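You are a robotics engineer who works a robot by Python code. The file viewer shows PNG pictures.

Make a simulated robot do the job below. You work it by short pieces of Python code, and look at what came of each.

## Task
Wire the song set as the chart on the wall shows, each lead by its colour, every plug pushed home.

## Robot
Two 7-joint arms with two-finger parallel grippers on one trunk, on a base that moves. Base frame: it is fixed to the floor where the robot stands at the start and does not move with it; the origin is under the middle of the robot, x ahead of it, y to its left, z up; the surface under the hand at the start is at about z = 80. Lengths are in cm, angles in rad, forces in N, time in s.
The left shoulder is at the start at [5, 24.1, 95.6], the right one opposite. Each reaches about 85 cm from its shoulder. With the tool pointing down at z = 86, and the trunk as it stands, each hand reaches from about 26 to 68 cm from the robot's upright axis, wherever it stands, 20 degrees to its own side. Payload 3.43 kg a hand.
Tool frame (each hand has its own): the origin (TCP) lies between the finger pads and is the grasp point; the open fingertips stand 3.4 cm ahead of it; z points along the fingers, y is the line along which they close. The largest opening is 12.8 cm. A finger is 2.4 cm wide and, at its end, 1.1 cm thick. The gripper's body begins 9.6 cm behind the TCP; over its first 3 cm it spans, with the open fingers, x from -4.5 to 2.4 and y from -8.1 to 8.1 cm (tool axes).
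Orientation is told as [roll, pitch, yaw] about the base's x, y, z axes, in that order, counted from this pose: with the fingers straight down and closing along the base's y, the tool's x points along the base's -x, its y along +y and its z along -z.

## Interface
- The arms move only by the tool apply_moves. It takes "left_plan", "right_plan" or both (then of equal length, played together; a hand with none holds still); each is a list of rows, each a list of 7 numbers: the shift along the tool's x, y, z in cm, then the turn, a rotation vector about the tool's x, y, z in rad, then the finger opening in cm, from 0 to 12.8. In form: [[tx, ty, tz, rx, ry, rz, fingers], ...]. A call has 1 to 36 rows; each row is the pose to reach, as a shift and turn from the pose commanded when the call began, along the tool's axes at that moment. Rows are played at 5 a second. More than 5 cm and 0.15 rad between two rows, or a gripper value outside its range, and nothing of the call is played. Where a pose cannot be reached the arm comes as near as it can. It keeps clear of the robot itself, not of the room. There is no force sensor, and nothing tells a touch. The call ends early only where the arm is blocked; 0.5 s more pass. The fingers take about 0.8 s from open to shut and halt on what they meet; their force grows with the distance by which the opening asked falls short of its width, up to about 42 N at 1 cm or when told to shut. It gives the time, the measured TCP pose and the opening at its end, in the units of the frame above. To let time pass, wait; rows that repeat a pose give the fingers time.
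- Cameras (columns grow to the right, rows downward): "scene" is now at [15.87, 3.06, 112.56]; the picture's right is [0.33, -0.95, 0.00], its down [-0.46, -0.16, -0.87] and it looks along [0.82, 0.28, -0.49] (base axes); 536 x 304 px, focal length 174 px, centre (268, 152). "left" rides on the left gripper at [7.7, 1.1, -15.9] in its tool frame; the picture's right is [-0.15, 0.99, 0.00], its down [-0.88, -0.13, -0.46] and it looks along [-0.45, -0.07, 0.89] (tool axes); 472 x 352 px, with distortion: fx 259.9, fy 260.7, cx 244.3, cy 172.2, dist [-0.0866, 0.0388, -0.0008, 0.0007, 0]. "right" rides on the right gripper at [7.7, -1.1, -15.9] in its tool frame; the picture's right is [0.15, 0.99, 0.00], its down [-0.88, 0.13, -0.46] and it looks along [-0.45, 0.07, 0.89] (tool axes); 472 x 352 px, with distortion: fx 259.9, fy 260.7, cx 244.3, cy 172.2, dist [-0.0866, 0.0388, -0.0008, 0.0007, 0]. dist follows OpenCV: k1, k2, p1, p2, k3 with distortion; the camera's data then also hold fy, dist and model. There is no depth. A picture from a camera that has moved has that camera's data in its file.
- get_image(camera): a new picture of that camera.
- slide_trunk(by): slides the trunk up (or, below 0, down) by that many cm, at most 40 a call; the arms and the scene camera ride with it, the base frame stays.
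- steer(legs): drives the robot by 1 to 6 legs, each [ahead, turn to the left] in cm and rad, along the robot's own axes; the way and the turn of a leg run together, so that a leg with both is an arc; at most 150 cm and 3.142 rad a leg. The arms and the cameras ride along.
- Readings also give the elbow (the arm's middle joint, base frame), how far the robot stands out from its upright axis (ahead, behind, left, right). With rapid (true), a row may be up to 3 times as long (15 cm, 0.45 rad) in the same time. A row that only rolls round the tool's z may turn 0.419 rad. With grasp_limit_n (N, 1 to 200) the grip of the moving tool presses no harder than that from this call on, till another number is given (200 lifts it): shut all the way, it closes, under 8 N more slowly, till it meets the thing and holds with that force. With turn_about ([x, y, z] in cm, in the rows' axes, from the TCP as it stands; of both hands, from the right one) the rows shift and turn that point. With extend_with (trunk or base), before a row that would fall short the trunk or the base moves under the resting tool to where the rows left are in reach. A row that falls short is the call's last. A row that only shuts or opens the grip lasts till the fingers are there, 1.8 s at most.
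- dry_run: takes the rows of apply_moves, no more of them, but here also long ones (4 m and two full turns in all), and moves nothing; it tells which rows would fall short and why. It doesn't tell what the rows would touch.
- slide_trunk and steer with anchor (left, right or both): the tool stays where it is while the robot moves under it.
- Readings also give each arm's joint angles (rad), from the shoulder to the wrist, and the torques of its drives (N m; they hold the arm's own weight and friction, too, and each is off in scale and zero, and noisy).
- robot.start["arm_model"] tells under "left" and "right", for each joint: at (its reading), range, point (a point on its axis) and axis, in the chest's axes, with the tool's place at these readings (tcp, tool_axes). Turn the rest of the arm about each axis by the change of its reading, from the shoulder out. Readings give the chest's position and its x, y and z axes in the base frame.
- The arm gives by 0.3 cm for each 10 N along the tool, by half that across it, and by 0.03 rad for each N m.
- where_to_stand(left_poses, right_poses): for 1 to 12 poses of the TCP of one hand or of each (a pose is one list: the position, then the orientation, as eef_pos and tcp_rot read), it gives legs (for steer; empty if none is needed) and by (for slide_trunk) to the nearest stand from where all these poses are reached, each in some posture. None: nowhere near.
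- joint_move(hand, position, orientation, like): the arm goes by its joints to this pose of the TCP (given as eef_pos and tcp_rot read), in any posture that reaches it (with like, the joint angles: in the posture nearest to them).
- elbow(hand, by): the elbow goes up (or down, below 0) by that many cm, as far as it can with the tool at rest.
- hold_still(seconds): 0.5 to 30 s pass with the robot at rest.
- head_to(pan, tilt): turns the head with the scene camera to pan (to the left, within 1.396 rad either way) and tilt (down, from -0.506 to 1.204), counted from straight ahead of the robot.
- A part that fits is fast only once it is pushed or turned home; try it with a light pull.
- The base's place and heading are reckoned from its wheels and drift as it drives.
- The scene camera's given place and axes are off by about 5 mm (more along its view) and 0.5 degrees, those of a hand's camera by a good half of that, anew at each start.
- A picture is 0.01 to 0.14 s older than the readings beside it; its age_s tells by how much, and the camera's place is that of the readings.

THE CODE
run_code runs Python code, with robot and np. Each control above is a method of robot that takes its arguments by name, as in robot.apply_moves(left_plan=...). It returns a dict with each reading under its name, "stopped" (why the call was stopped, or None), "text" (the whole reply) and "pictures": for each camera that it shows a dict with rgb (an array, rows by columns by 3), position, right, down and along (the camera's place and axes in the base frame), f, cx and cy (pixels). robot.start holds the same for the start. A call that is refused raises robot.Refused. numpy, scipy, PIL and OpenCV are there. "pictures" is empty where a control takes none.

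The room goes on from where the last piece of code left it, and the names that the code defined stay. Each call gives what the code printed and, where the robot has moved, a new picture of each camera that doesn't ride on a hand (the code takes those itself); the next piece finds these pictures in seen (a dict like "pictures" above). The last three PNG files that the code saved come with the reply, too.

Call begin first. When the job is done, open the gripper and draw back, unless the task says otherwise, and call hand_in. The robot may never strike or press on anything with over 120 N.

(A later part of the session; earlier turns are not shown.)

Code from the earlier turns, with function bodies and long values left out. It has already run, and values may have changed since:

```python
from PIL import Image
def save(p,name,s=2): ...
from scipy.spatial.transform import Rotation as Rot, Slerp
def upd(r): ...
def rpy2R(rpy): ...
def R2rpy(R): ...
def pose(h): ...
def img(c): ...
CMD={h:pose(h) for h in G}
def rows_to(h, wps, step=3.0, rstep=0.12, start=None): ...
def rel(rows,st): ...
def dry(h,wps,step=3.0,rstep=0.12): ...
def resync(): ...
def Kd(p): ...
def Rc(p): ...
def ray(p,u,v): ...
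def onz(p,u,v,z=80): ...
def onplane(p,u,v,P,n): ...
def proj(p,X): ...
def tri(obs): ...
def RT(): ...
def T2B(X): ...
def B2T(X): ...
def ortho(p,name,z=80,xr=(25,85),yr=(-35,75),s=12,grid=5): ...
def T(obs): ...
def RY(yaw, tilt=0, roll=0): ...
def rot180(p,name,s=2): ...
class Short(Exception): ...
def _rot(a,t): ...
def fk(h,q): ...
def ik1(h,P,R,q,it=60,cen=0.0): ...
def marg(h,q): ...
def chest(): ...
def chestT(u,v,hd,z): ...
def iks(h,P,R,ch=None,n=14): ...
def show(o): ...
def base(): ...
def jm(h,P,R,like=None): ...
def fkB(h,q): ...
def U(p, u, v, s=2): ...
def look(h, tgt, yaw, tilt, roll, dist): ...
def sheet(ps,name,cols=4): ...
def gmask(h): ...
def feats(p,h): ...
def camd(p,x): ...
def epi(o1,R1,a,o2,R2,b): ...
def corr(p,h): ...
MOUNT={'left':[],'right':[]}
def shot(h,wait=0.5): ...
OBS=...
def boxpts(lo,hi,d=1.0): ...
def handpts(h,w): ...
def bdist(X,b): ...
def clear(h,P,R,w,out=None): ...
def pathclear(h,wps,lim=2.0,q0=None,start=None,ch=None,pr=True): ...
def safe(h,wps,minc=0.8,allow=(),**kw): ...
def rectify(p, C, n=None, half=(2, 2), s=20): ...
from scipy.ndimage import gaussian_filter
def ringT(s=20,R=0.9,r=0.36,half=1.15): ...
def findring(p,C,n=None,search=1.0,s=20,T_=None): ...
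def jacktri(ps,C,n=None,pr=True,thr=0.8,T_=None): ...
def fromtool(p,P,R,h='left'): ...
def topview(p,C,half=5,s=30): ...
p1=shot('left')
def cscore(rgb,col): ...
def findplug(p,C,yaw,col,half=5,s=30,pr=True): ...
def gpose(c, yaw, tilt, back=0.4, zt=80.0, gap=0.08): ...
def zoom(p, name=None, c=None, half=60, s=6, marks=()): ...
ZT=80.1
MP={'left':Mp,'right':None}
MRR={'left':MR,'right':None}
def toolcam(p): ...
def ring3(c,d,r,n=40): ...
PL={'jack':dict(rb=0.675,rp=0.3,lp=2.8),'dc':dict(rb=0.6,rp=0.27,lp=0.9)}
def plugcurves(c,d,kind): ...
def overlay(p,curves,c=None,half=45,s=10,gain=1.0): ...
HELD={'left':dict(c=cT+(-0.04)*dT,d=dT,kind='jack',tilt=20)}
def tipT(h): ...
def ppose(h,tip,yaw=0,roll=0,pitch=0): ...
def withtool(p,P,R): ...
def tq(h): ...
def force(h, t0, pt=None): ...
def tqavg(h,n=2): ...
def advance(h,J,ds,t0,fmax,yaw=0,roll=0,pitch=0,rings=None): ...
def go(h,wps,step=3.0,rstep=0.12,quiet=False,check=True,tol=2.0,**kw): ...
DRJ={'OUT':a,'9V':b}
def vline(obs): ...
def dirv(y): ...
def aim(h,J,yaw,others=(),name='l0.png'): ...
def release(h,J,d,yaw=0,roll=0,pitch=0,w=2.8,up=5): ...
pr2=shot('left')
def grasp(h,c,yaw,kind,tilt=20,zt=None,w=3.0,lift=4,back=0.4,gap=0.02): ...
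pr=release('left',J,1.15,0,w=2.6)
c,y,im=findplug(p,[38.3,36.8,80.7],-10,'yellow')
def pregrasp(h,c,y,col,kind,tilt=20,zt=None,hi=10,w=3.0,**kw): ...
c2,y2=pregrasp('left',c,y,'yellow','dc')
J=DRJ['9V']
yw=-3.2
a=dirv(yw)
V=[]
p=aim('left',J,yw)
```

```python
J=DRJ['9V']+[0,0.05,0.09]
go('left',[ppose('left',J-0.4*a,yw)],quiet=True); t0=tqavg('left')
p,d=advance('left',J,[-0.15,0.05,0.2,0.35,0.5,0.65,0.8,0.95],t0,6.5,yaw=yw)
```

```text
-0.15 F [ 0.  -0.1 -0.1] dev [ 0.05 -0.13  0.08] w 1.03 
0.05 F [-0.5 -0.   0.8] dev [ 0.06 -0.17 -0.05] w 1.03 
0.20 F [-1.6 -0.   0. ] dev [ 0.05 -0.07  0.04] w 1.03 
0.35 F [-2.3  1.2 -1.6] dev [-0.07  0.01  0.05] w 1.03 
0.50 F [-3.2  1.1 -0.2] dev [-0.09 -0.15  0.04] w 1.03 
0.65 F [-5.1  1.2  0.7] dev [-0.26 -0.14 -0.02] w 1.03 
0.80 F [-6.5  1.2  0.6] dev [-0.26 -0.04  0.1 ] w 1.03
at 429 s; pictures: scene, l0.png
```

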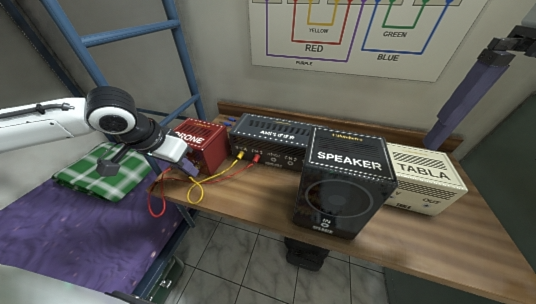

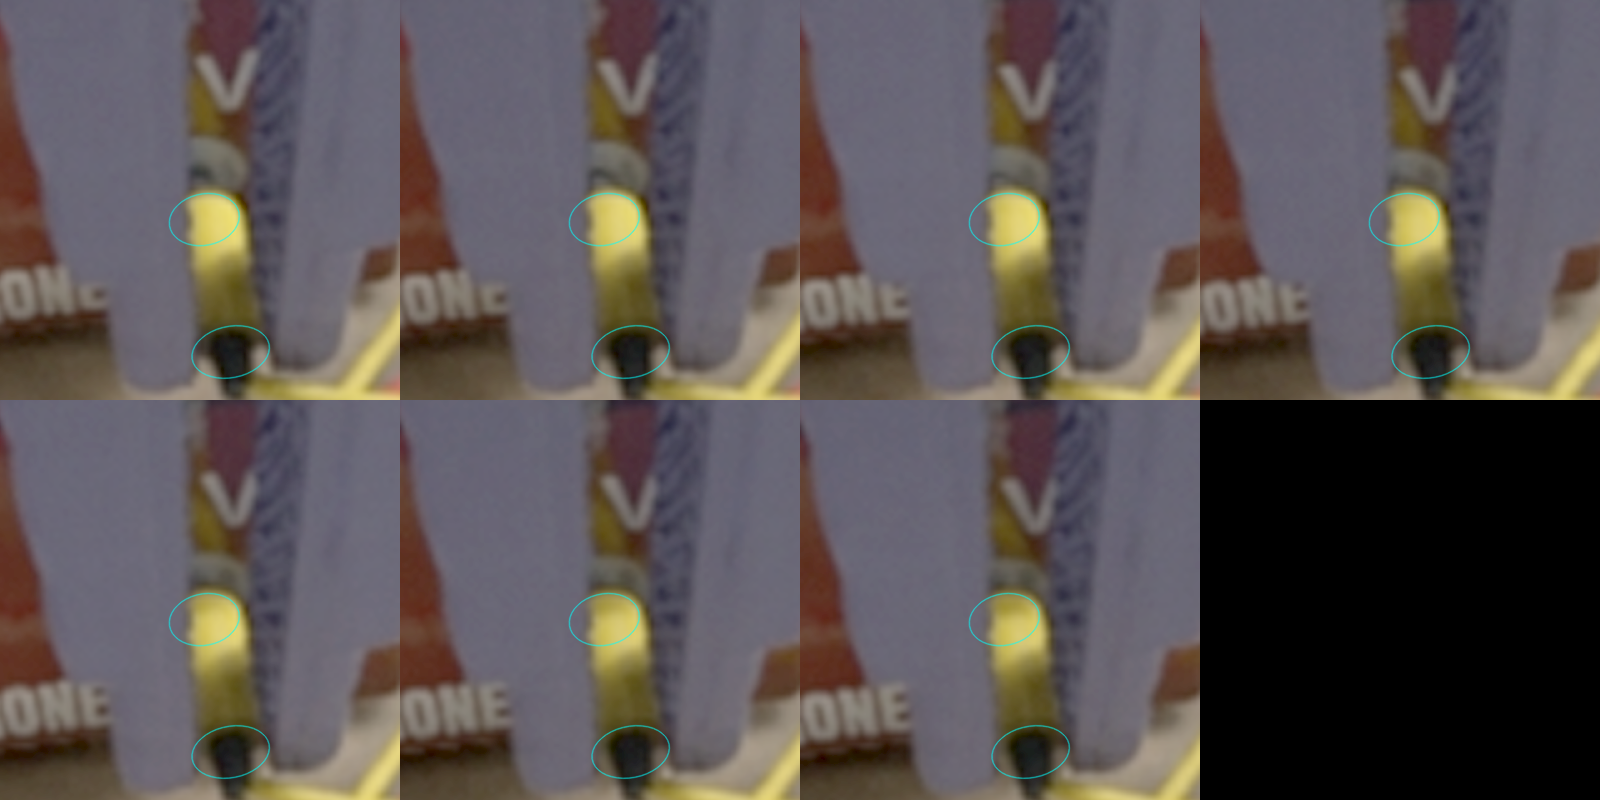

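```python
J=J+[0,0.03,0]
p,d=advance('left',J,[0.95,1.1,1.25,1.4,1.55,1.7,1.85],t0,13.5,yaw=yw)
```

```text
0.95 F [-8.1  1.   1.3] dev [-0.26 -0.1   0.1 ] w 1.03 
1.10 F [-5.7  1.5  0.3] dev [-0.17 -0.    0.03] w 1.03 
1.25 F [-7.6  1.6  1.3] dev [-0.25 -0.09  0.16] w 1.03 
1.40 F [-8.6  0.3  0.8] dev [-0.39 -0.06  0.17] w 1.03 
1.55 F [-11.3   1.5   1.7] dev [-0.52 -0.07  0.18] w 1.03 
1.70 F [-13.3   0.7   2. ] dev [-0.51 -0.11  0.12] w 1.03 
1.85 F [-13.9   0.1   1.6] dev [-0.63 -0.13  0.13] w 1.03
at 436 s; pictures: scene, l0.png
```

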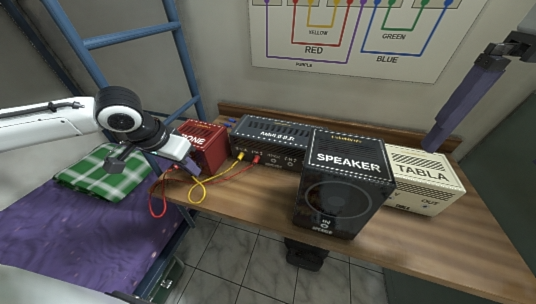

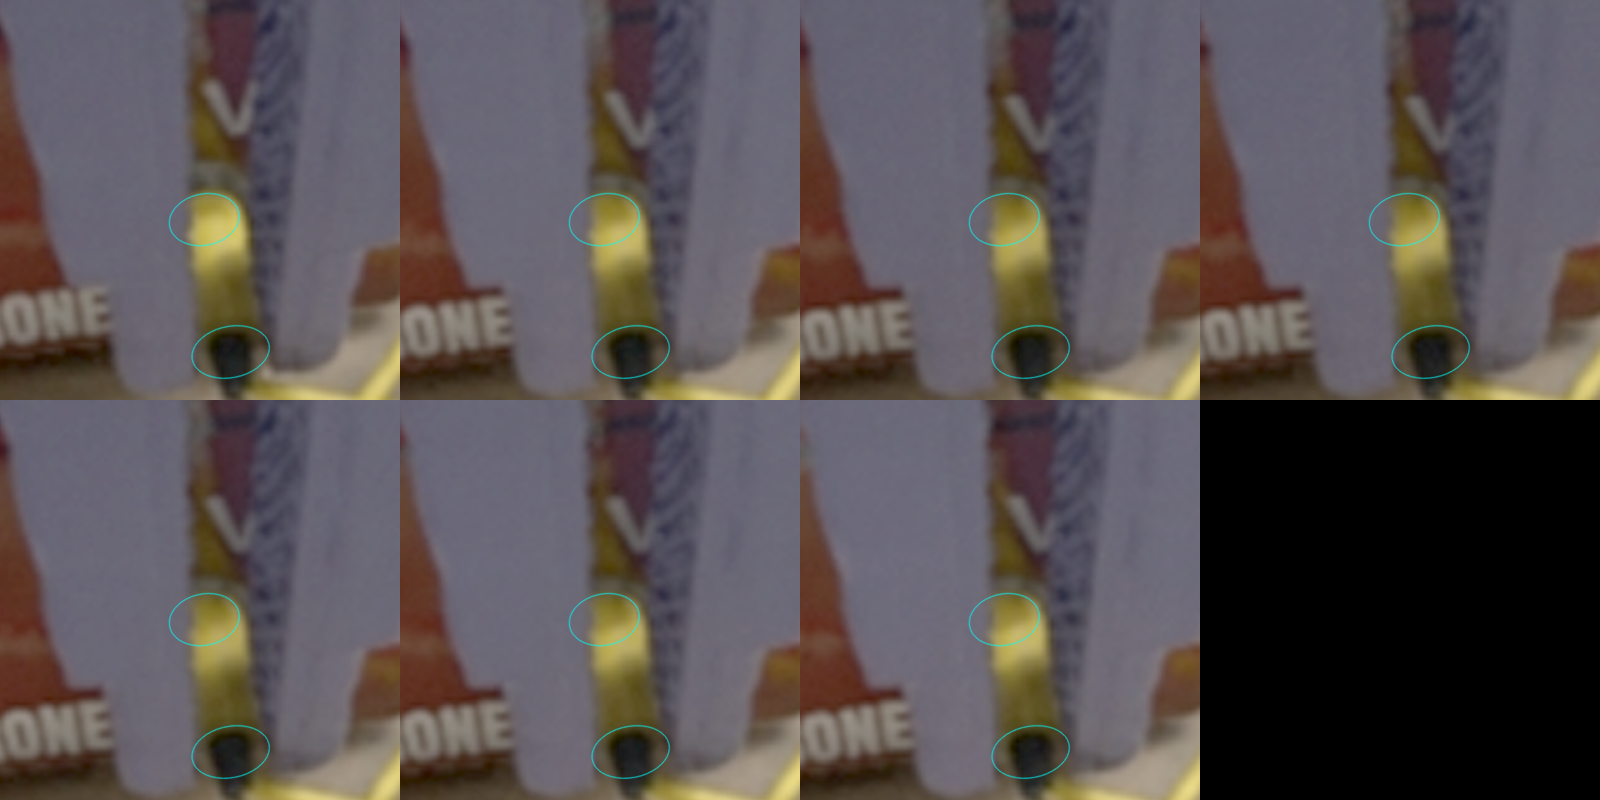

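```python
pr=release('left',J,1.15,yw,w=2.6)
zoom(pr,'l2.png',c=proj(pr,T2B(J))[0],half=70,s=5)
safe('left',[(T2B([37,53,101]),RY(0,15),3.0),(T2B([45,46,108]),RY(0,0),3.0)])
TVw=[]
for P,R in [(T2B([40,-6,101]),RY(0,15,0)),(T2B([39,-5,95]),RY(0,28,0)),(T2B([38,-7,93]),RY(18,22,10)),(T2B([38,-3,97]),RY(-15,20,0)),(T2B([41,-5,99]),RY(0,5,0))]:
    try: safe('right',[(P,R,12.8)]); TVw.append(shot('right'))
    except Short as e: print(e)
Image.fromarray(np.vstack([rectify(p,[46.3,-5.3,85],half=(10,4),s=30)[0] for p in TVw])).save('l0.png'); rot180(TVw[1],'l1.png')
```

```text
rest F [ 0.2 -2.9 -1.8]
left at T [36.5  54.5  91.77] w 2.55 err [ 0.02 -0.09  0.17] 0.009 q [ 1.61  1.54 -1.47  2.3   1.44 -1.4   0.72] elb [  6.  75. 111.] t 439.3
  near {'finger-drone': 1.8}
left at T [ 45.11  46.   108.08] w 2.94 err [0.11 0.   0.08] 0.003 q [ 2.08  0.77 -1.64  1.47  1.92 -1.9   0.75] elb [ 23.  64. 122.] t 442.0
right at T [ 39.86  -6.01 100.78] w 12.79 err [-0.14 -0.01 -0.22] 0.004 q [ 2.27  1.03 -1.92  2.09  1.78 -1.49  1.01] elb [ 16. -30. 121.] t 443.9
right at T [38.91 -5.01 94.71] w 12.79 err [-0.09 -0.01 -0.29] 0.005 q [ 2.16  1.14 -2.    2.4   1.35 -1.31  1.28] elb [ 15. -32. 118.] t 445.5
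right at T [37.81 -6.98 92.9 ] w 12.79 err [-0.19  0.02 -0.1 ] 0.009 q [ 2.1   1.38 -1.99  2.26  1.66 -1.17  0.58] elb [  9. -35. 113.] t 447.2
  near {'finger-speaker': 1.7}
right at T [37.77 -3.06 96.97] w 12.79 err [-0.23 -0.06 -0.03] 0.004 q [ 2.25  0.93 -1.98  2.27  1.62 -1.42  1.55] elb [ 19. -28. 122.] t 449.2
right at T [40.84 -5.05 98.77] w 12.79 err [-0.16 -0.05 -0.23] 0.004 q [ 2.18  0.92 -1.93  1.91  1.89 -1.53  0.93] elb [ 19. -28. 121.] t 450.9
at 451 s; pictures: scene, l2.png, l0.png, l1.png
```

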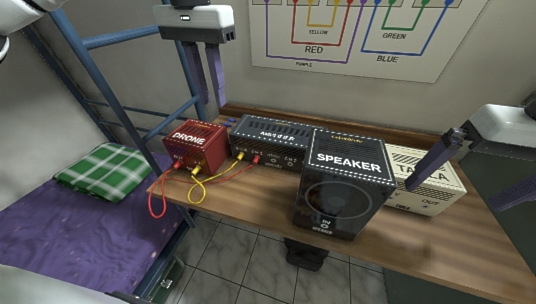

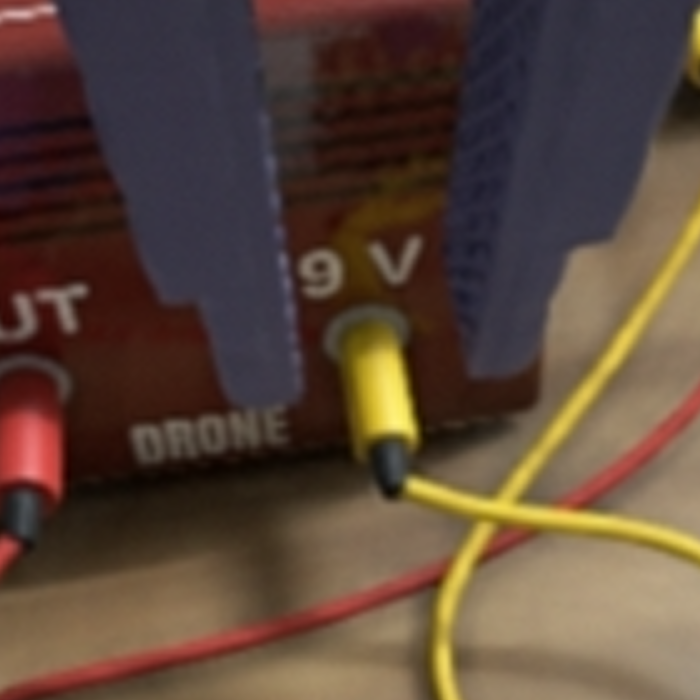

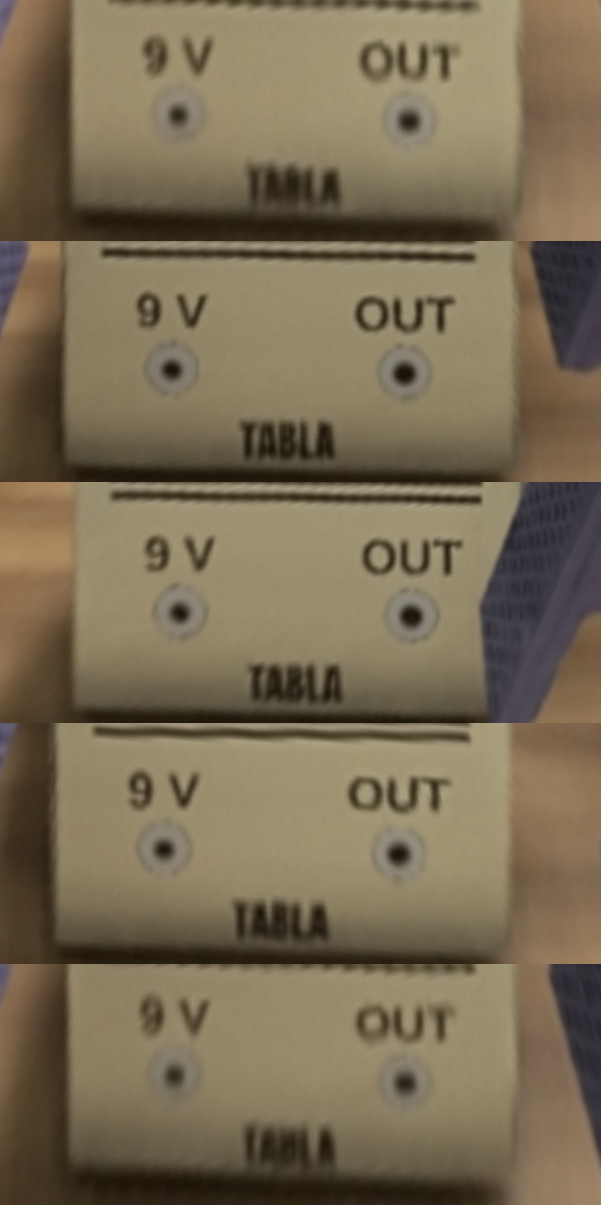

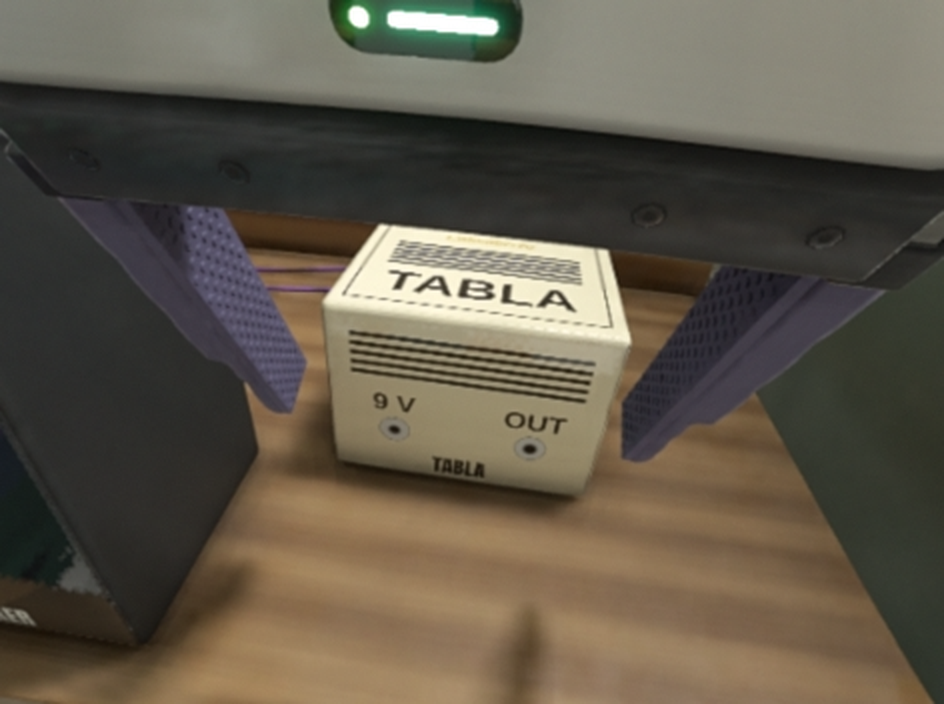

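```python
def ringT2(s=20,R=0.88,r=0.34,half=1.15):
    n=int(half*s); y,x=np.mgrid[-n:n+1,-n:n+1]/s; d=np.hypot(x,y)
    return gaussian_filter(np.where(d<r,0,np.where(d<R,1,0.78)).astype(np.float32),0.09*s)
TT=ringT2()
a=jacktri(TVw,[46.8,-1.1,84.3],T_=TT); b=jacktri(TVw,[46.8,-8.9,84.3],T_=TT)
yt=np.degrees(np.arctan2(-(a[0]-b[0]),a[1]-b[1])); print('yaw',yt,np.linalg.norm(a-b)); TBJ={'9V':a,'OUT':b}
MP['right']=np.mean([m[0] for m in MOUNT['right']],0); MRR['right']=Rot.from_matrix([m[1] for m in MOUNT['right']]).mean().as_matrix(); print(MP['right'],len(MOUNT['right']))
print('left',MP['left'],np.mean([m[0] for m in MOUNT['left']],0),len(MOUNT['left']),Rot.from_matrix(MRR['left'].T@Rot.from_matrix([m[1] for m in MOUNT['left']]).mean().as_matrix()).as_rotvec())
safe('left',[(T2B([42,50,108]),RY(0,0),3.0)])
safe('right',[(T2B([42,-4,111]),RY(20,0),12.8),(T2B([40,10,113]),RY(90,0),12.8)]); sp1=shot('right'); rot180(sp1,'l1.png')
ortho(sp1,'l0.png',z=102.3,xr=(30,50),yr=(3,28),s=40,grid=1)
```

```text
[47.   -0.86 83.97] [0.13, 0.05, 0.03, 0.1, 0.05] [0.88, 0.92, 0.91, 0.92, 0.84]
[46.86 -8.88 83.98] [0.11, 0.05, 0.03, 0.08, 0.05] [0.88, 0.9, 0.9, 0.89, 0.86]
yaw -0.9726767420955945 8.016559262576278
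[  7.6772829   -1.07563864 -15.84188541] 5
left [  7.77782494   1.14277134 -15.79187444] [  7.75322964   1.13269908 -15.78499581] 118 [ 2.74119758e-04 -2.70612979e-04 -3.40024369e-06]
left at T [ 42.03  49.84 108.17] w 2.94 err [ 0.03 -0.16  0.17] 0.003 q [ 2.18  0.92 -1.73  1.6   1.96 -1.89  0.71] elb [ 20.  67. 122.] t 452.2
right at T [ 39.84   9.93 112.99] w 12.79 err [-0.16 -0.07 -0.01] 0.004 q [ 2.17  0.41 -1.56  1.46  2.11 -1.87 -0.44] elb [ 26. -15. 127.] t 455.9
at 456 s; pictures: scene, l1.png, l0.png
```

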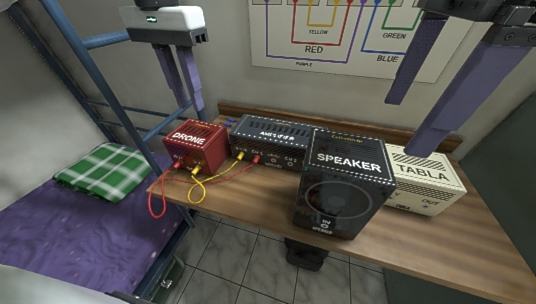

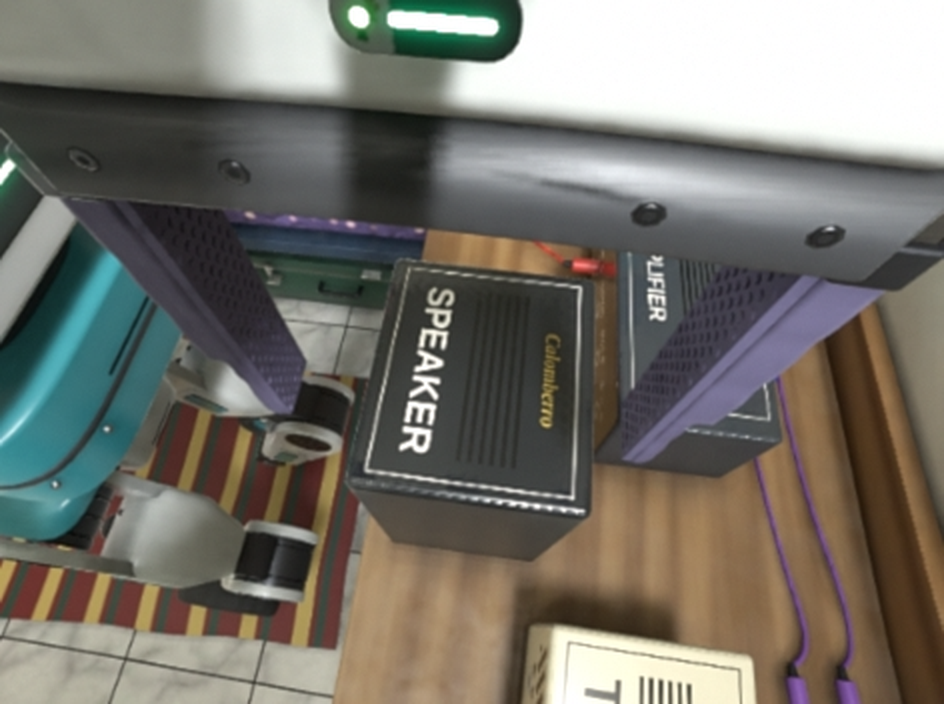

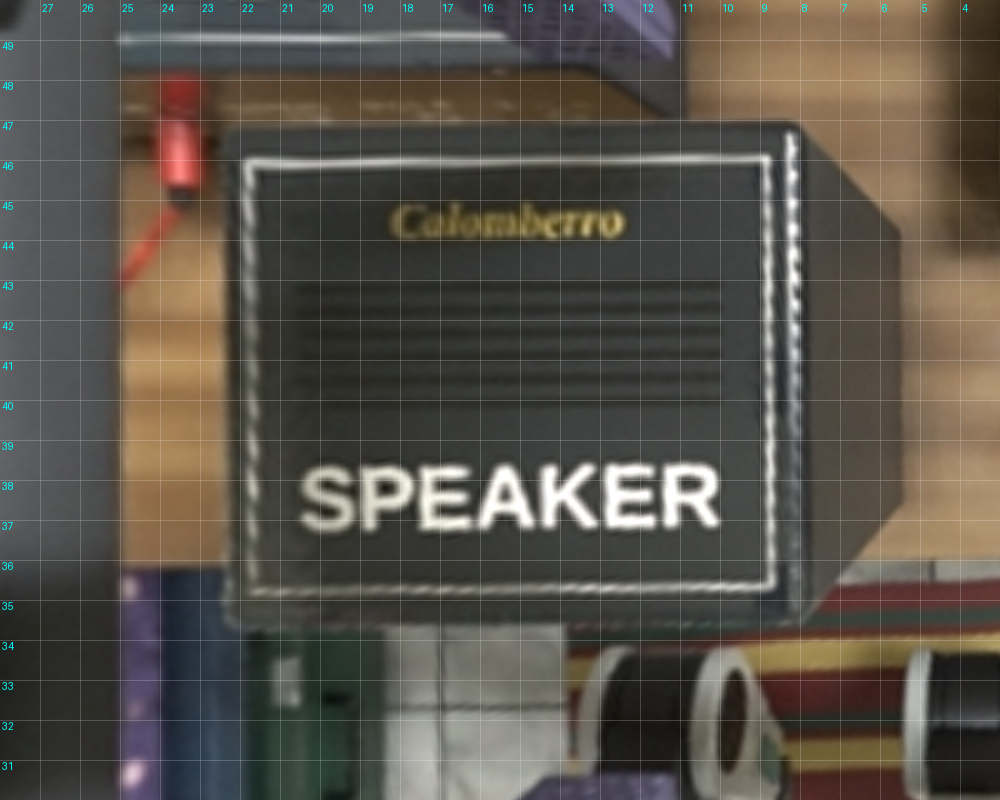

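```python
MP['left']=np.mean([m[0] for m in MOUNT['left']],0); MRR['left']=Rot.from_matrix([m[1] for m in MOUNT['left']]).mean().as_matrix()
MP['right']=MP['left']*[1,-1,1]
print('bottom R',B2T(onz(*U(sp1,390,543),80.1)),B2T(onz(*U(sp1,531,560),80.1)), B2T(onz(*U(TVw[1],140,645),80.1)),B2T(onz(*U(TVw[1],258,452),80.1)))
print('bottom L',B2T(onz(*U(p1,398,338),80.1)),B2T(onz(*U(p1,583,332),80.1)))
safe('right',[(T2B([40,14,110]),RY(0,0),12.8)]); sp2=shot('right')
safe('left',[(T2B([42,38,108]),RY(-90,15),3.0)]); sp3=shot('left')
A=[np.array(ortho(p,None,z=102.0,xr=(31,50),yr=(5,26),s=30,grid=1)) for p in (sp1,sp2,sp3)]
Image.fromarray(np.hstack(A)).save('l0.png'); rot180(sp3,'l1.png')
```

```text
bottom R [34.27826739  7.78919996 80.1       ] [46.93791687  8.17142817 80.1       ] [34.44684515  8.50958209 80.1       ] [47.22691341  8.35627584 80.1       ]
bottom L [46.65267105 22.39861247 80.1       ] [33.58890365 22.09052597 80.1       ]
right at T [ 39.98  13.95 110.06] w 12.79 err [-0.02 -0.05  0.06] 0.002 q [ 2.32  0.29 -1.84  1.46  2.28 -1.64  1.09] elb [ 25. -12. 131.] t 459.5
left at T [ 42.05  37.92 107.95] w 2.94 err [ 0.05 -0.08 -0.05] 0.004 q [ 1.97  0.81 -1.46  1.64  2.06 -1.73 -0.62] elb [ 24.  65. 119.] t 463.3
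at 464 s; pictures: scene, l0.png, l1.png
```

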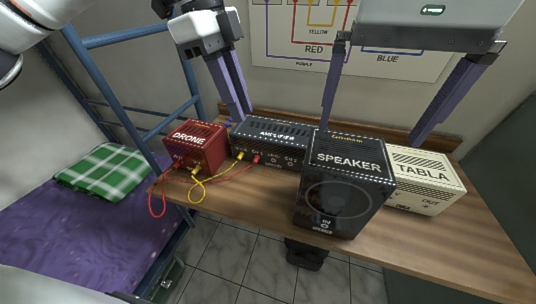

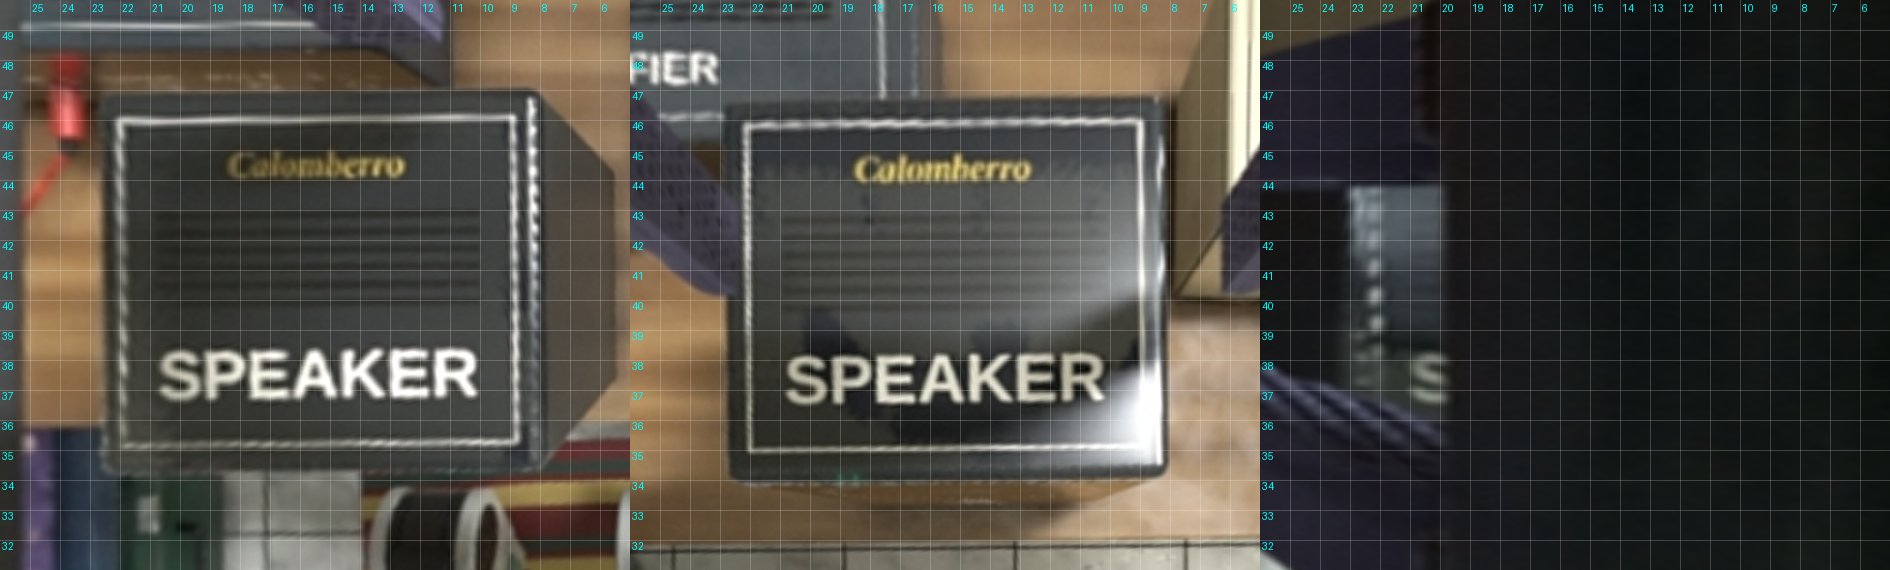

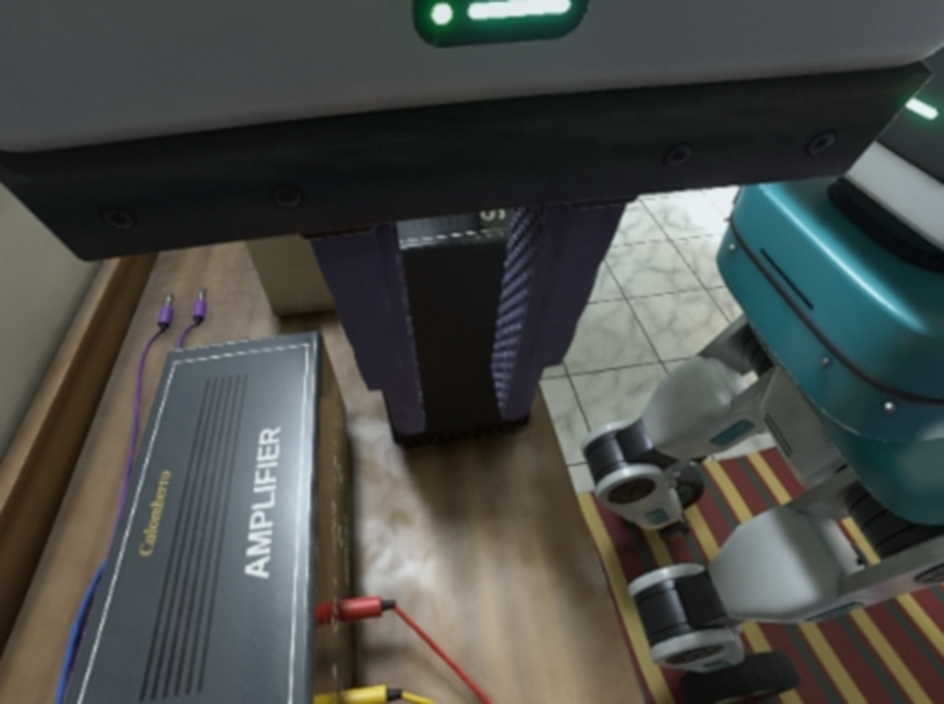

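```python
OBS['speaker']=[[33.9,8.0,80],[47.0,23.1,102.3]]; OBS['tabla']=[[46.8,-13.0,80],[59,3.2,92.6]]
safe('right',[(T2B([40,-4,110]),RY(0,0),12.8)])
Rp=RY(-90,35)
safe('left',[(T2B([40.5,32,98]),Rp,8.0),(T2B([40.5,27.5,86]),Rp,8.0)],step=2); t0=tqavg('left')
p=shot('left'); rot180(p,'l1.png')
for v in [26.5,26.2,25.9,25.6,25.3,25.0,24.6]:
    go('left',[(T2B([40.5,v,86]),Rp,8.0)],quiet=True); upd(robot.hold_still(seconds=0.5))
    F=force('left',t0,[-1.2,0,3.4]); print(v,np.round(F,1),np.round(B2T(pose('left')[0]),2))
    if np.linalg.norm(F)>25: break
p=shot('left'); rot180(p,'l2.png')
```

```text
right at T [ 40.17  -4.16 109.88] w 12.79 err [ 0.17 -0.16 -0.12] 0.004 q [ 2.39  0.76 -1.94  1.65  2.16 -1.75  0.83] elb [ 19. -25. 127.] t 465.4
  near {'finger-speaker': 1.5}
left at T [40.55 27.44 86.05] w 7.99 err [ 0.05 -0.06  0.05] 0.008 q [ 1.49  0.87 -1.62  1.91  1.85 -0.96 -0.65] elb [ 24.  66. 108.] t 468.4
26.5 [-0.2 -0.3 -0.3] [40.69 26.35 86.04]
26.2 [-0.1 -0.2 -0.2] [40.52 26.15 86.15]
25.9 [-0.1  0.3 -0.5] [40.7  25.78 86.13]
25.6 [-0.1  4.2 -0.1] [40.61 25.92 86.11]
25.3 [-0.5 10.3  0.1] [40.61 25.9  86.13]
25.0 [-0.2 13.   0.4] [40.62 25.51 86.11]
24.6 [-0.3 14.4  0.3] [40.66 25.18 86.17]
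at 478 s; pictures: scene, l1.png, l2.png
```

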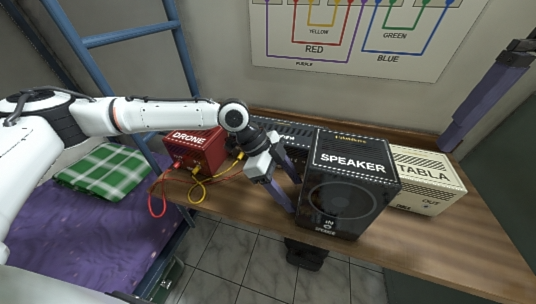

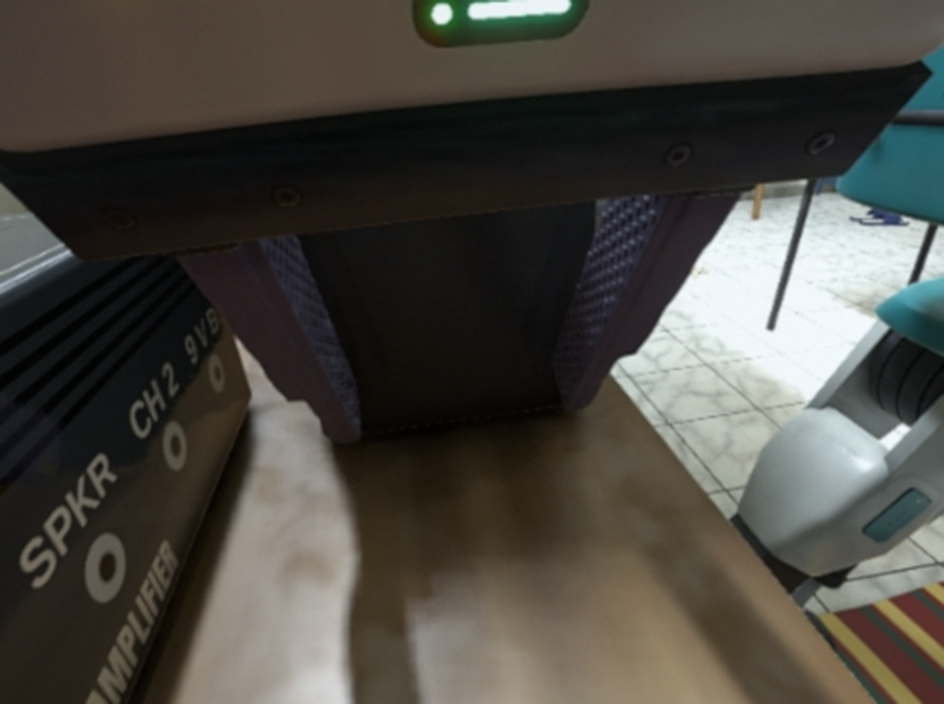

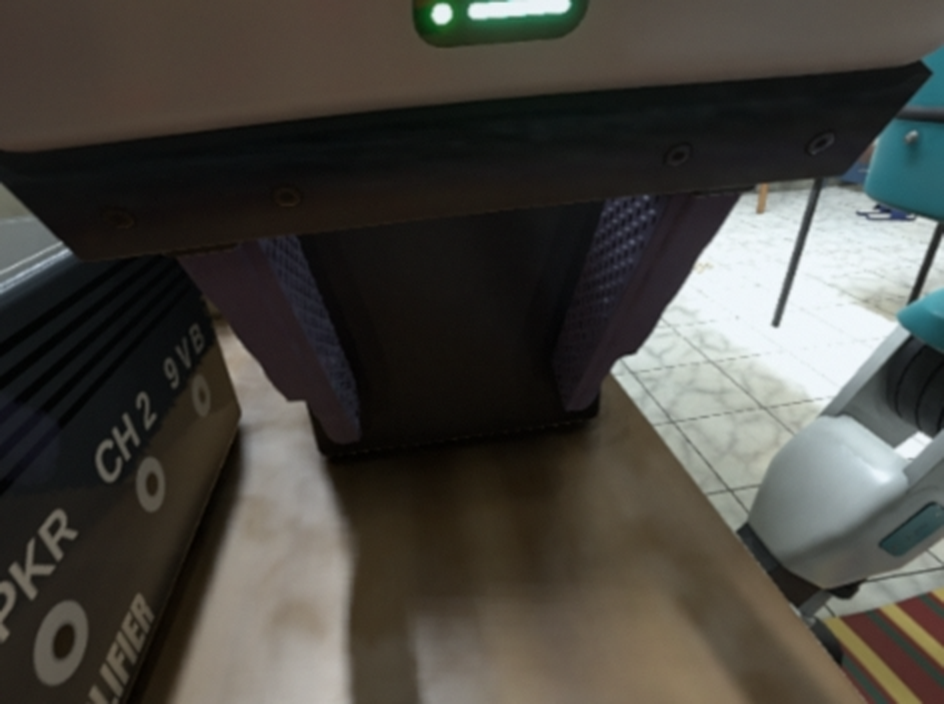

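```python
for u,v in [(40.0,23.4),(39.5,22.2),(39.0,21.0)]:
    go('left',[(T2B([u,v,86]),Rp,8.0)],quiet=True,step=0.3); upd(robot.hold_still(seconds=0.5))
    F=force('left',t0,[-1.2,0,3.4]); print(v,np.round(F,1),np.round(B2T(pose('left')[0]),2))
    if np.linalg.norm(F)>28: break
go('left',[(T2B([39.3,24,86.5]),Rp,8.0),(T2B([40,30,96]),Rp,8.0),(T2B([42,42,106]),RY(-60,10),3.0)],step=1.5)
safe('right',[(T2B([39,10,111]),RY(0,0),12.8)]); sp2=shot('right')
ortho(sp2,'l0.png',z=102.0,xr=(29,50),yr=(-1,24),s=30,grid=1)
```

```text
23.4 [-0.5 14.3  0.4] [40.07 23.95 86.11]
22.2 [-0.7 14.8  0.6] [39.65 22.87 86.12]
21.0 [-0.7 14.7  0.4] [39.19 21.38 86.06]
left at T [ 42.14  41.97 106.12] w 2.97 err [ 0.14 -0.03  0.12] 0.003 q [ 2.01  0.91 -1.54  1.75  1.95 -1.72 -0.13] elb [ 21.  67. 119.] t 488.0
right at T [ 38.9    9.94 110.95] w 12.79 err [-0.1  -0.06 -0.05] 0.002 q [ 2.36  0.41 -1.85  1.56  2.28 -1.66  1.07] elb [ 23. -15. 130.] t 489.4
at 490 s; pictures: scene, l0.png
```

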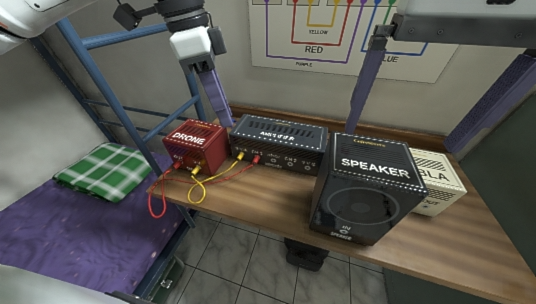

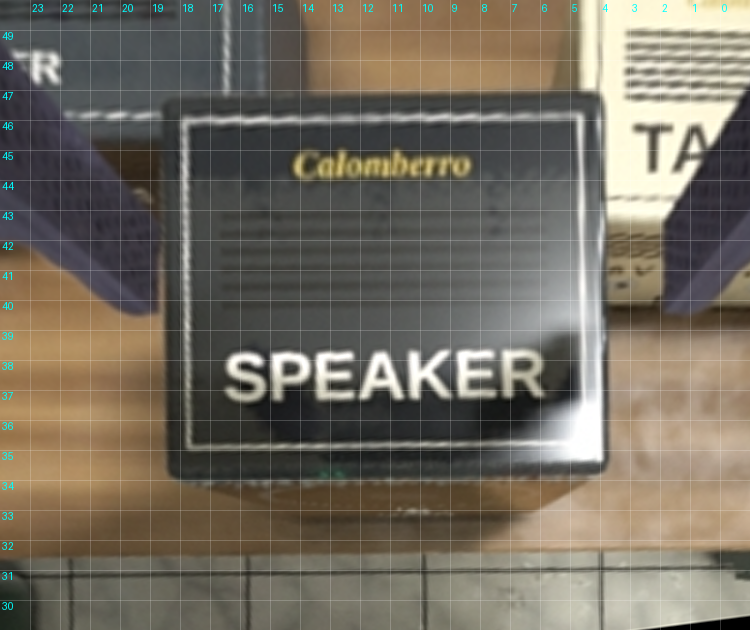

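```python
OBS['speaker']=[[33.9,3.7,80],[47.1,18.8,102.3]]
safe('left',[(T2B([40,40,108]),RY(0,0),3.0)]); safe('right',[(T2B([43,4,112]),RY(0,0),6.0)])
b=base(); r=upd(robot.steer(legs=[[float(9.5-b[0]),0]])); resync(); print(r['stopped'],base(),B2T(pose('left')[0]),B2T(pose('right')[0]))
upd(robot.head_to(pan=0.0,tilt=0.75))
safe('right',[(T2B([56,8,110]),RY(90,0),6.0),(T2B([56,10,108]),RY(180,10),6.0)]); p=shot('right')
ortho(p,'l0.png',z=102.0,xr=(29,50),yr=(-1,24),s=30,grid=1); rot180(p,'l1.png')
Rp=RY(180,35); pathclear('right',[(T2B([56,10.8,100]),Rp,6.0),(T2B([51.3,10.8,87.5]),Rp,6.0)],lim=3)
```

```text
left at T [ 40.07  40.06 108.12] w 2.97 err [0.07 0.06 0.12] 0.006 q [ 2.17  0.75 -1.68  1.69  2.05 -1.81  0.98] elb [ 22.  63. 124.] t 492.1
right at T [ 42.76   3.84 111.98] w 6.02 err [-0.24 -0.16 -0.02] 0.007 q [ 2.34  0.5  -1.89  1.44  2.22 -1.74  0.88] elb [ 23. -18. 129.] t 493.3
None [ 9.6 19.3 -0.1] [ 51.92911564  40.11040574 108.28      ] [ 54.62571152   3.99301145 111.91      ]
right at T [ 56.09   9.98 108.1 ] w 6.02 err [ 0.09 -0.02  0.1 ] 0.006 q [ 2.04  0.31 -1.64  1.22  2.12 -1.89 -2.17] elb [ 41. -12. 124.] t 502.1
near {'finger-speaker': 1.3, 'finger-tabla': 2.8, 'finger-amp': 2.2, 'body-tabla': 1.4, 'body-amp': 2.0} joint margin -1.00 q [ 1.62  0.27 -1.77  1.18  2.17 -1.8  -2.23]
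at 503 s; pictures: scene, l0.png, l1.png
```

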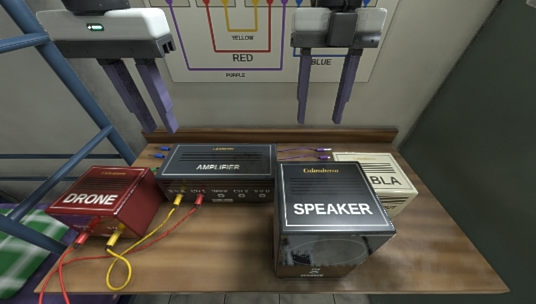

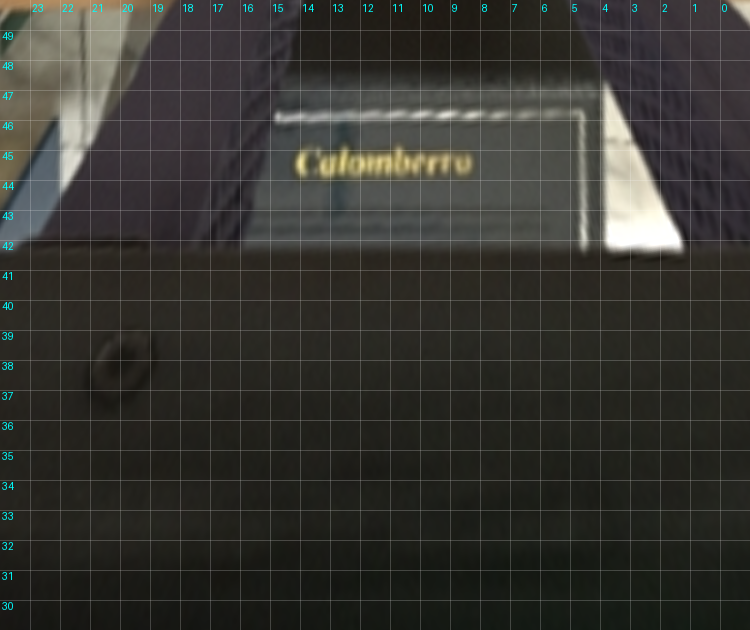

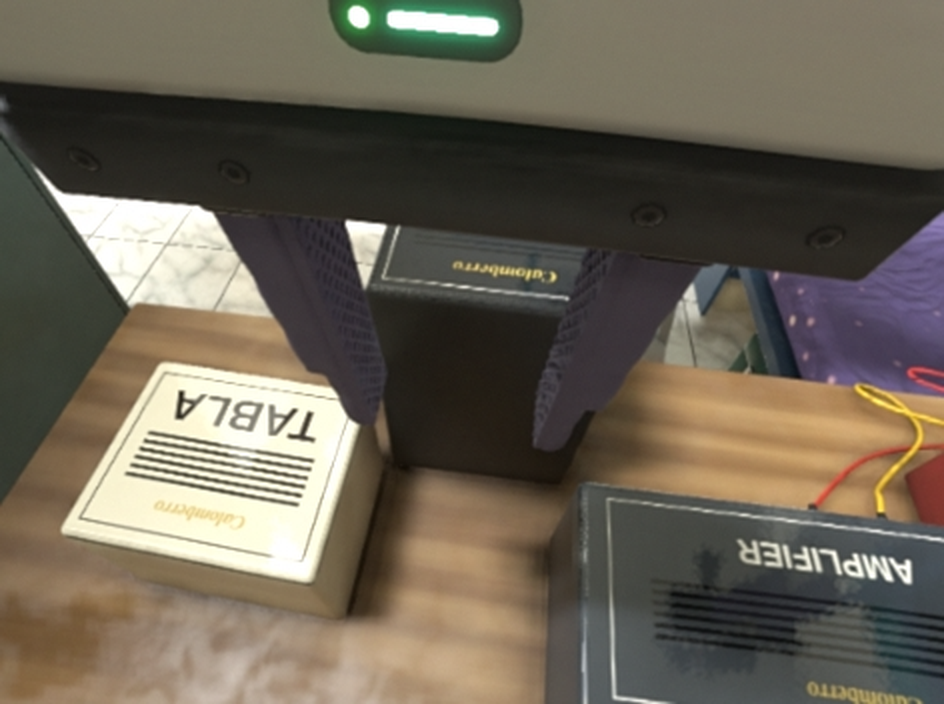

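```python
Rp=RY(180,24)
safe('right',[(T2B([54,11.2,98]),RY(180,18),6.0),(T2B([51.0,11.2,87]),Rp,6.0)],step=2); t0=tqavg('right'); uc=None
for u in np.arange(50.2,47,-0.3):
    go('right',[(T2B([u,11.2,87]),Rp,6.0)],quiet=True); upd(robot.hold_still(seconds=0.5))
    F=force('right',t0,[-1.2,0,3.4]); um=B2T(pose('right')[0])[0]; print(round(u,2),np.round(F,1),round(um,2))
    if uc is None and F[0]>3: uc=u+F[0]/22
    if np.linalg.norm(F)>25: break
    if uc is not None and uc-(u+F[0]/22)>1.3: break
go('right',[(T2B([51,11.2,88]),Rp,6.0),(T2B([54,11.2,98]),RY(180,18),6.0)],step=2,quiet=True)
safe('right',[(T2B([54,8,110]),RY(120,0),6.0),(T2B([47,8,112]),RY(60,0),12.8)]); p=shot('right')
ortho(p,'l0.png',z=102.0,xr=(29,50),yr=(-1,24),s=30,grid=1)
```

```text
near {'finger-speaker': 1.4, 'finger-amp': 1.8}
right at T [50.96 11.21 86.76] w 6.02 err [-0.04  0.01 -0.24] 0.005 q [ 1.69  0.34 -1.81  1.41  2.08 -1.62 -2.12] elb [ 44. -13. 113.] t 505.3
50.2 [ 0.5 -0.2  1.1] 50.16
49.9 [ 0.2 -0.1  0.1] 49.92
49.6 [ 4.4 -0.2  0.5] 49.64
49.3 [10.6 -0.4  1.3] 49.64
49.0 [13.1 -0.7  1.1] 49.41
48.7 [14.4 -0.2  0.9] 49.27
48.4 [14.1 -0.3  1.4] 48.81
48.1 [14.4 -0.1  0.7] 48.59
47.8 [14.4 -0.4  1.4] 48.33
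right at T [ 46.86   8.01 111.75] w 12.82 err [-0.14  0.01 -0.25] 0.004 q [ 2.51  0.5  -1.93  1.71  2.38 -1.62  0.03] elb [ 31. -17. 132.] t 522.8
at 523 s; pictures: scene, l0.png
```

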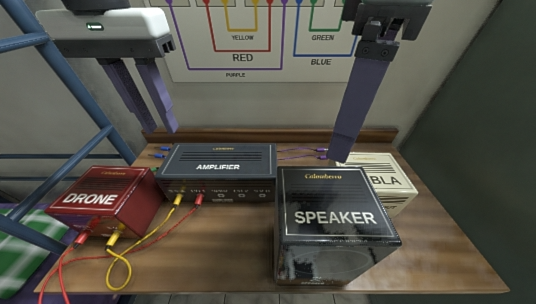

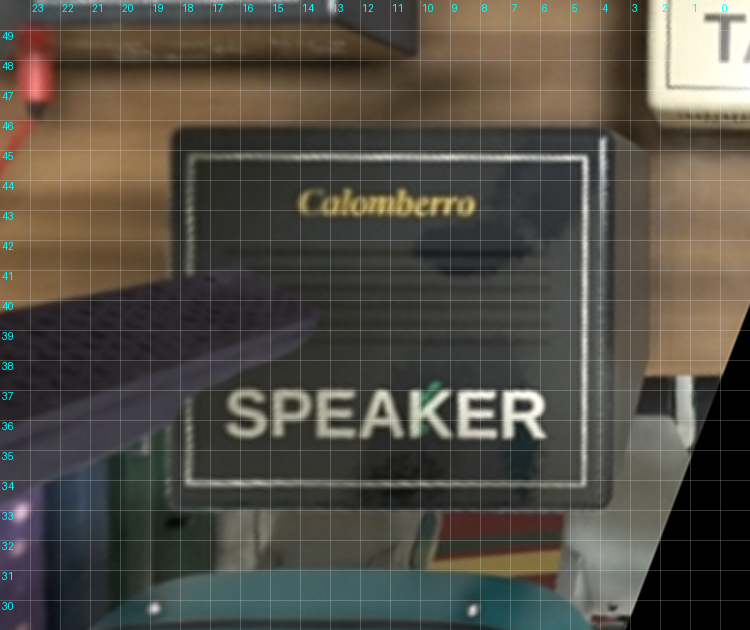

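```python
OBS['speaker']=[[32.7,3.6,80],[45.9,18.7,102.3]]
safe('right',[(T2B([50,-4,113]),RY(0,0),3.0)])
safe('left',[(T2B([58,48,106]),RY(60,0),3.0),(T2B([63,57,100]),RY(120,5),3.0)]); pgv=shot('left')
cg=[]
for c0 in ([62.8,59,80.7],[59.7,56.8,80.7]):
    c,y,im=findplug(pgv,c0,123,'green'); cg.append((c,y))
    for tl in (20,15):
        P,R=gpose(c,y,tl,zt=ZT); print(tl,{k:round(float(v),1) for k,v in clear('left',P,R,3.0).items() if v<2.5})
rot180(pgv,'l1.png')
```

```text
right at T [ 50.02  -3.96 112.84] w 3.0 err [ 0.02  0.04 -0.16] 0.002 q [ 2.59  0.72 -2.12  1.65  2.3  -1.72  0.78] elb [ 28. -24. 131.] t 525.7
left at T [62.95 57.08 99.74] w 2.97 err [-0.05  0.08 -0.26] 0.003 q [ 2.08  0.77 -2.02  1.2   1.87 -1.7   2.45] elb [ 35.  64. 121.] t 530.5
green centre [62.88 58.74] yaw 123.7 L 3.14 W 1.20
20 {('finger', 'table'): 0.1, ('body', 'amp'): 0.5}
15 {('finger', 'table'): 0.1, ('body', 'amp'): 1.4}
green centre [59.62 56.49] yaw 124.0 L 3.12 W 1.21
20 {('finger', 'amp'): 1.3, ('finger', 'table'): 0.1, ('body', 'amp'): -0.0, ('body', 'drone'): 1.8}
15 {('finger', 'amp'): 2.2, ('finger', 'table'): 0.1, ('body', 'amp'): 0.4, ('body', 'drone'): 1.5}
at 531 s; pictures: scene, l1.png
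```

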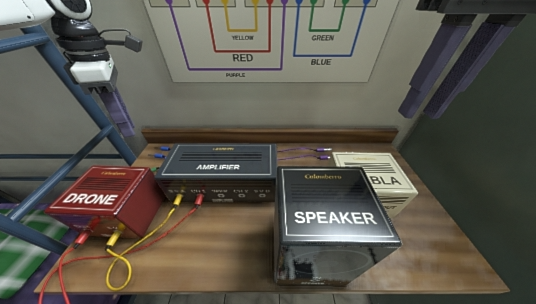

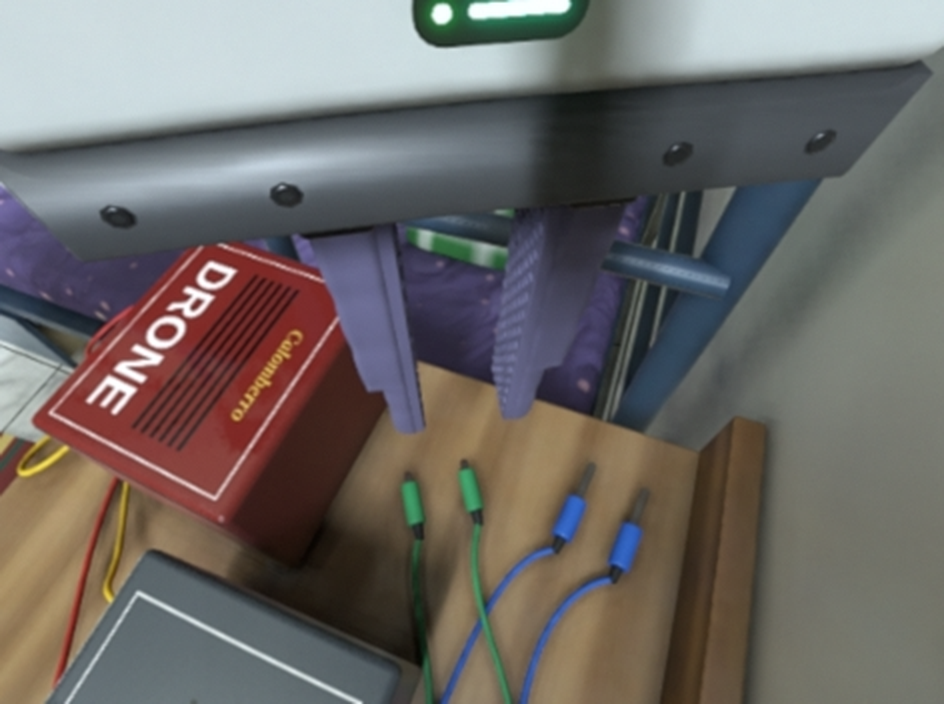

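```python
print('amp top',T([U(pgv,139,592),U(pr2,746,415)]),'drone top',T([U(pgv,49,412),U(pr2,530,435)]))
c,y=cg[0]
c2,y2=pregrasp('left',c,y,'green','dc',tilt=17,hi=13)
```

```text
amp top (array([52.2, 46. , 91.2]), [0.12, 0.12]) drone top (array([41.5, 51. , 91. ]), [0.12, 0.12])
near {'finger-table': 0.0, 'body-amp': 1.1} joint margin 0.25 q [ 1.78  0.64 -2.14  1.11  1.76 -1.51  2.56]
left at T [63.76 57.45 86.14] w 2.97 err [ 0.14 -0.18 -0.1 ] 0.003 q [ 1.83  0.63 -2.14  1.12  1.78 -1.55  2.56] elb [ 40.  60. 116.] t 532.7
green centre [62.78 58.96] yaw 123.7 L 3.14 W 1.24
at 533 s; pictures: scene, l2.png, l1.png
```

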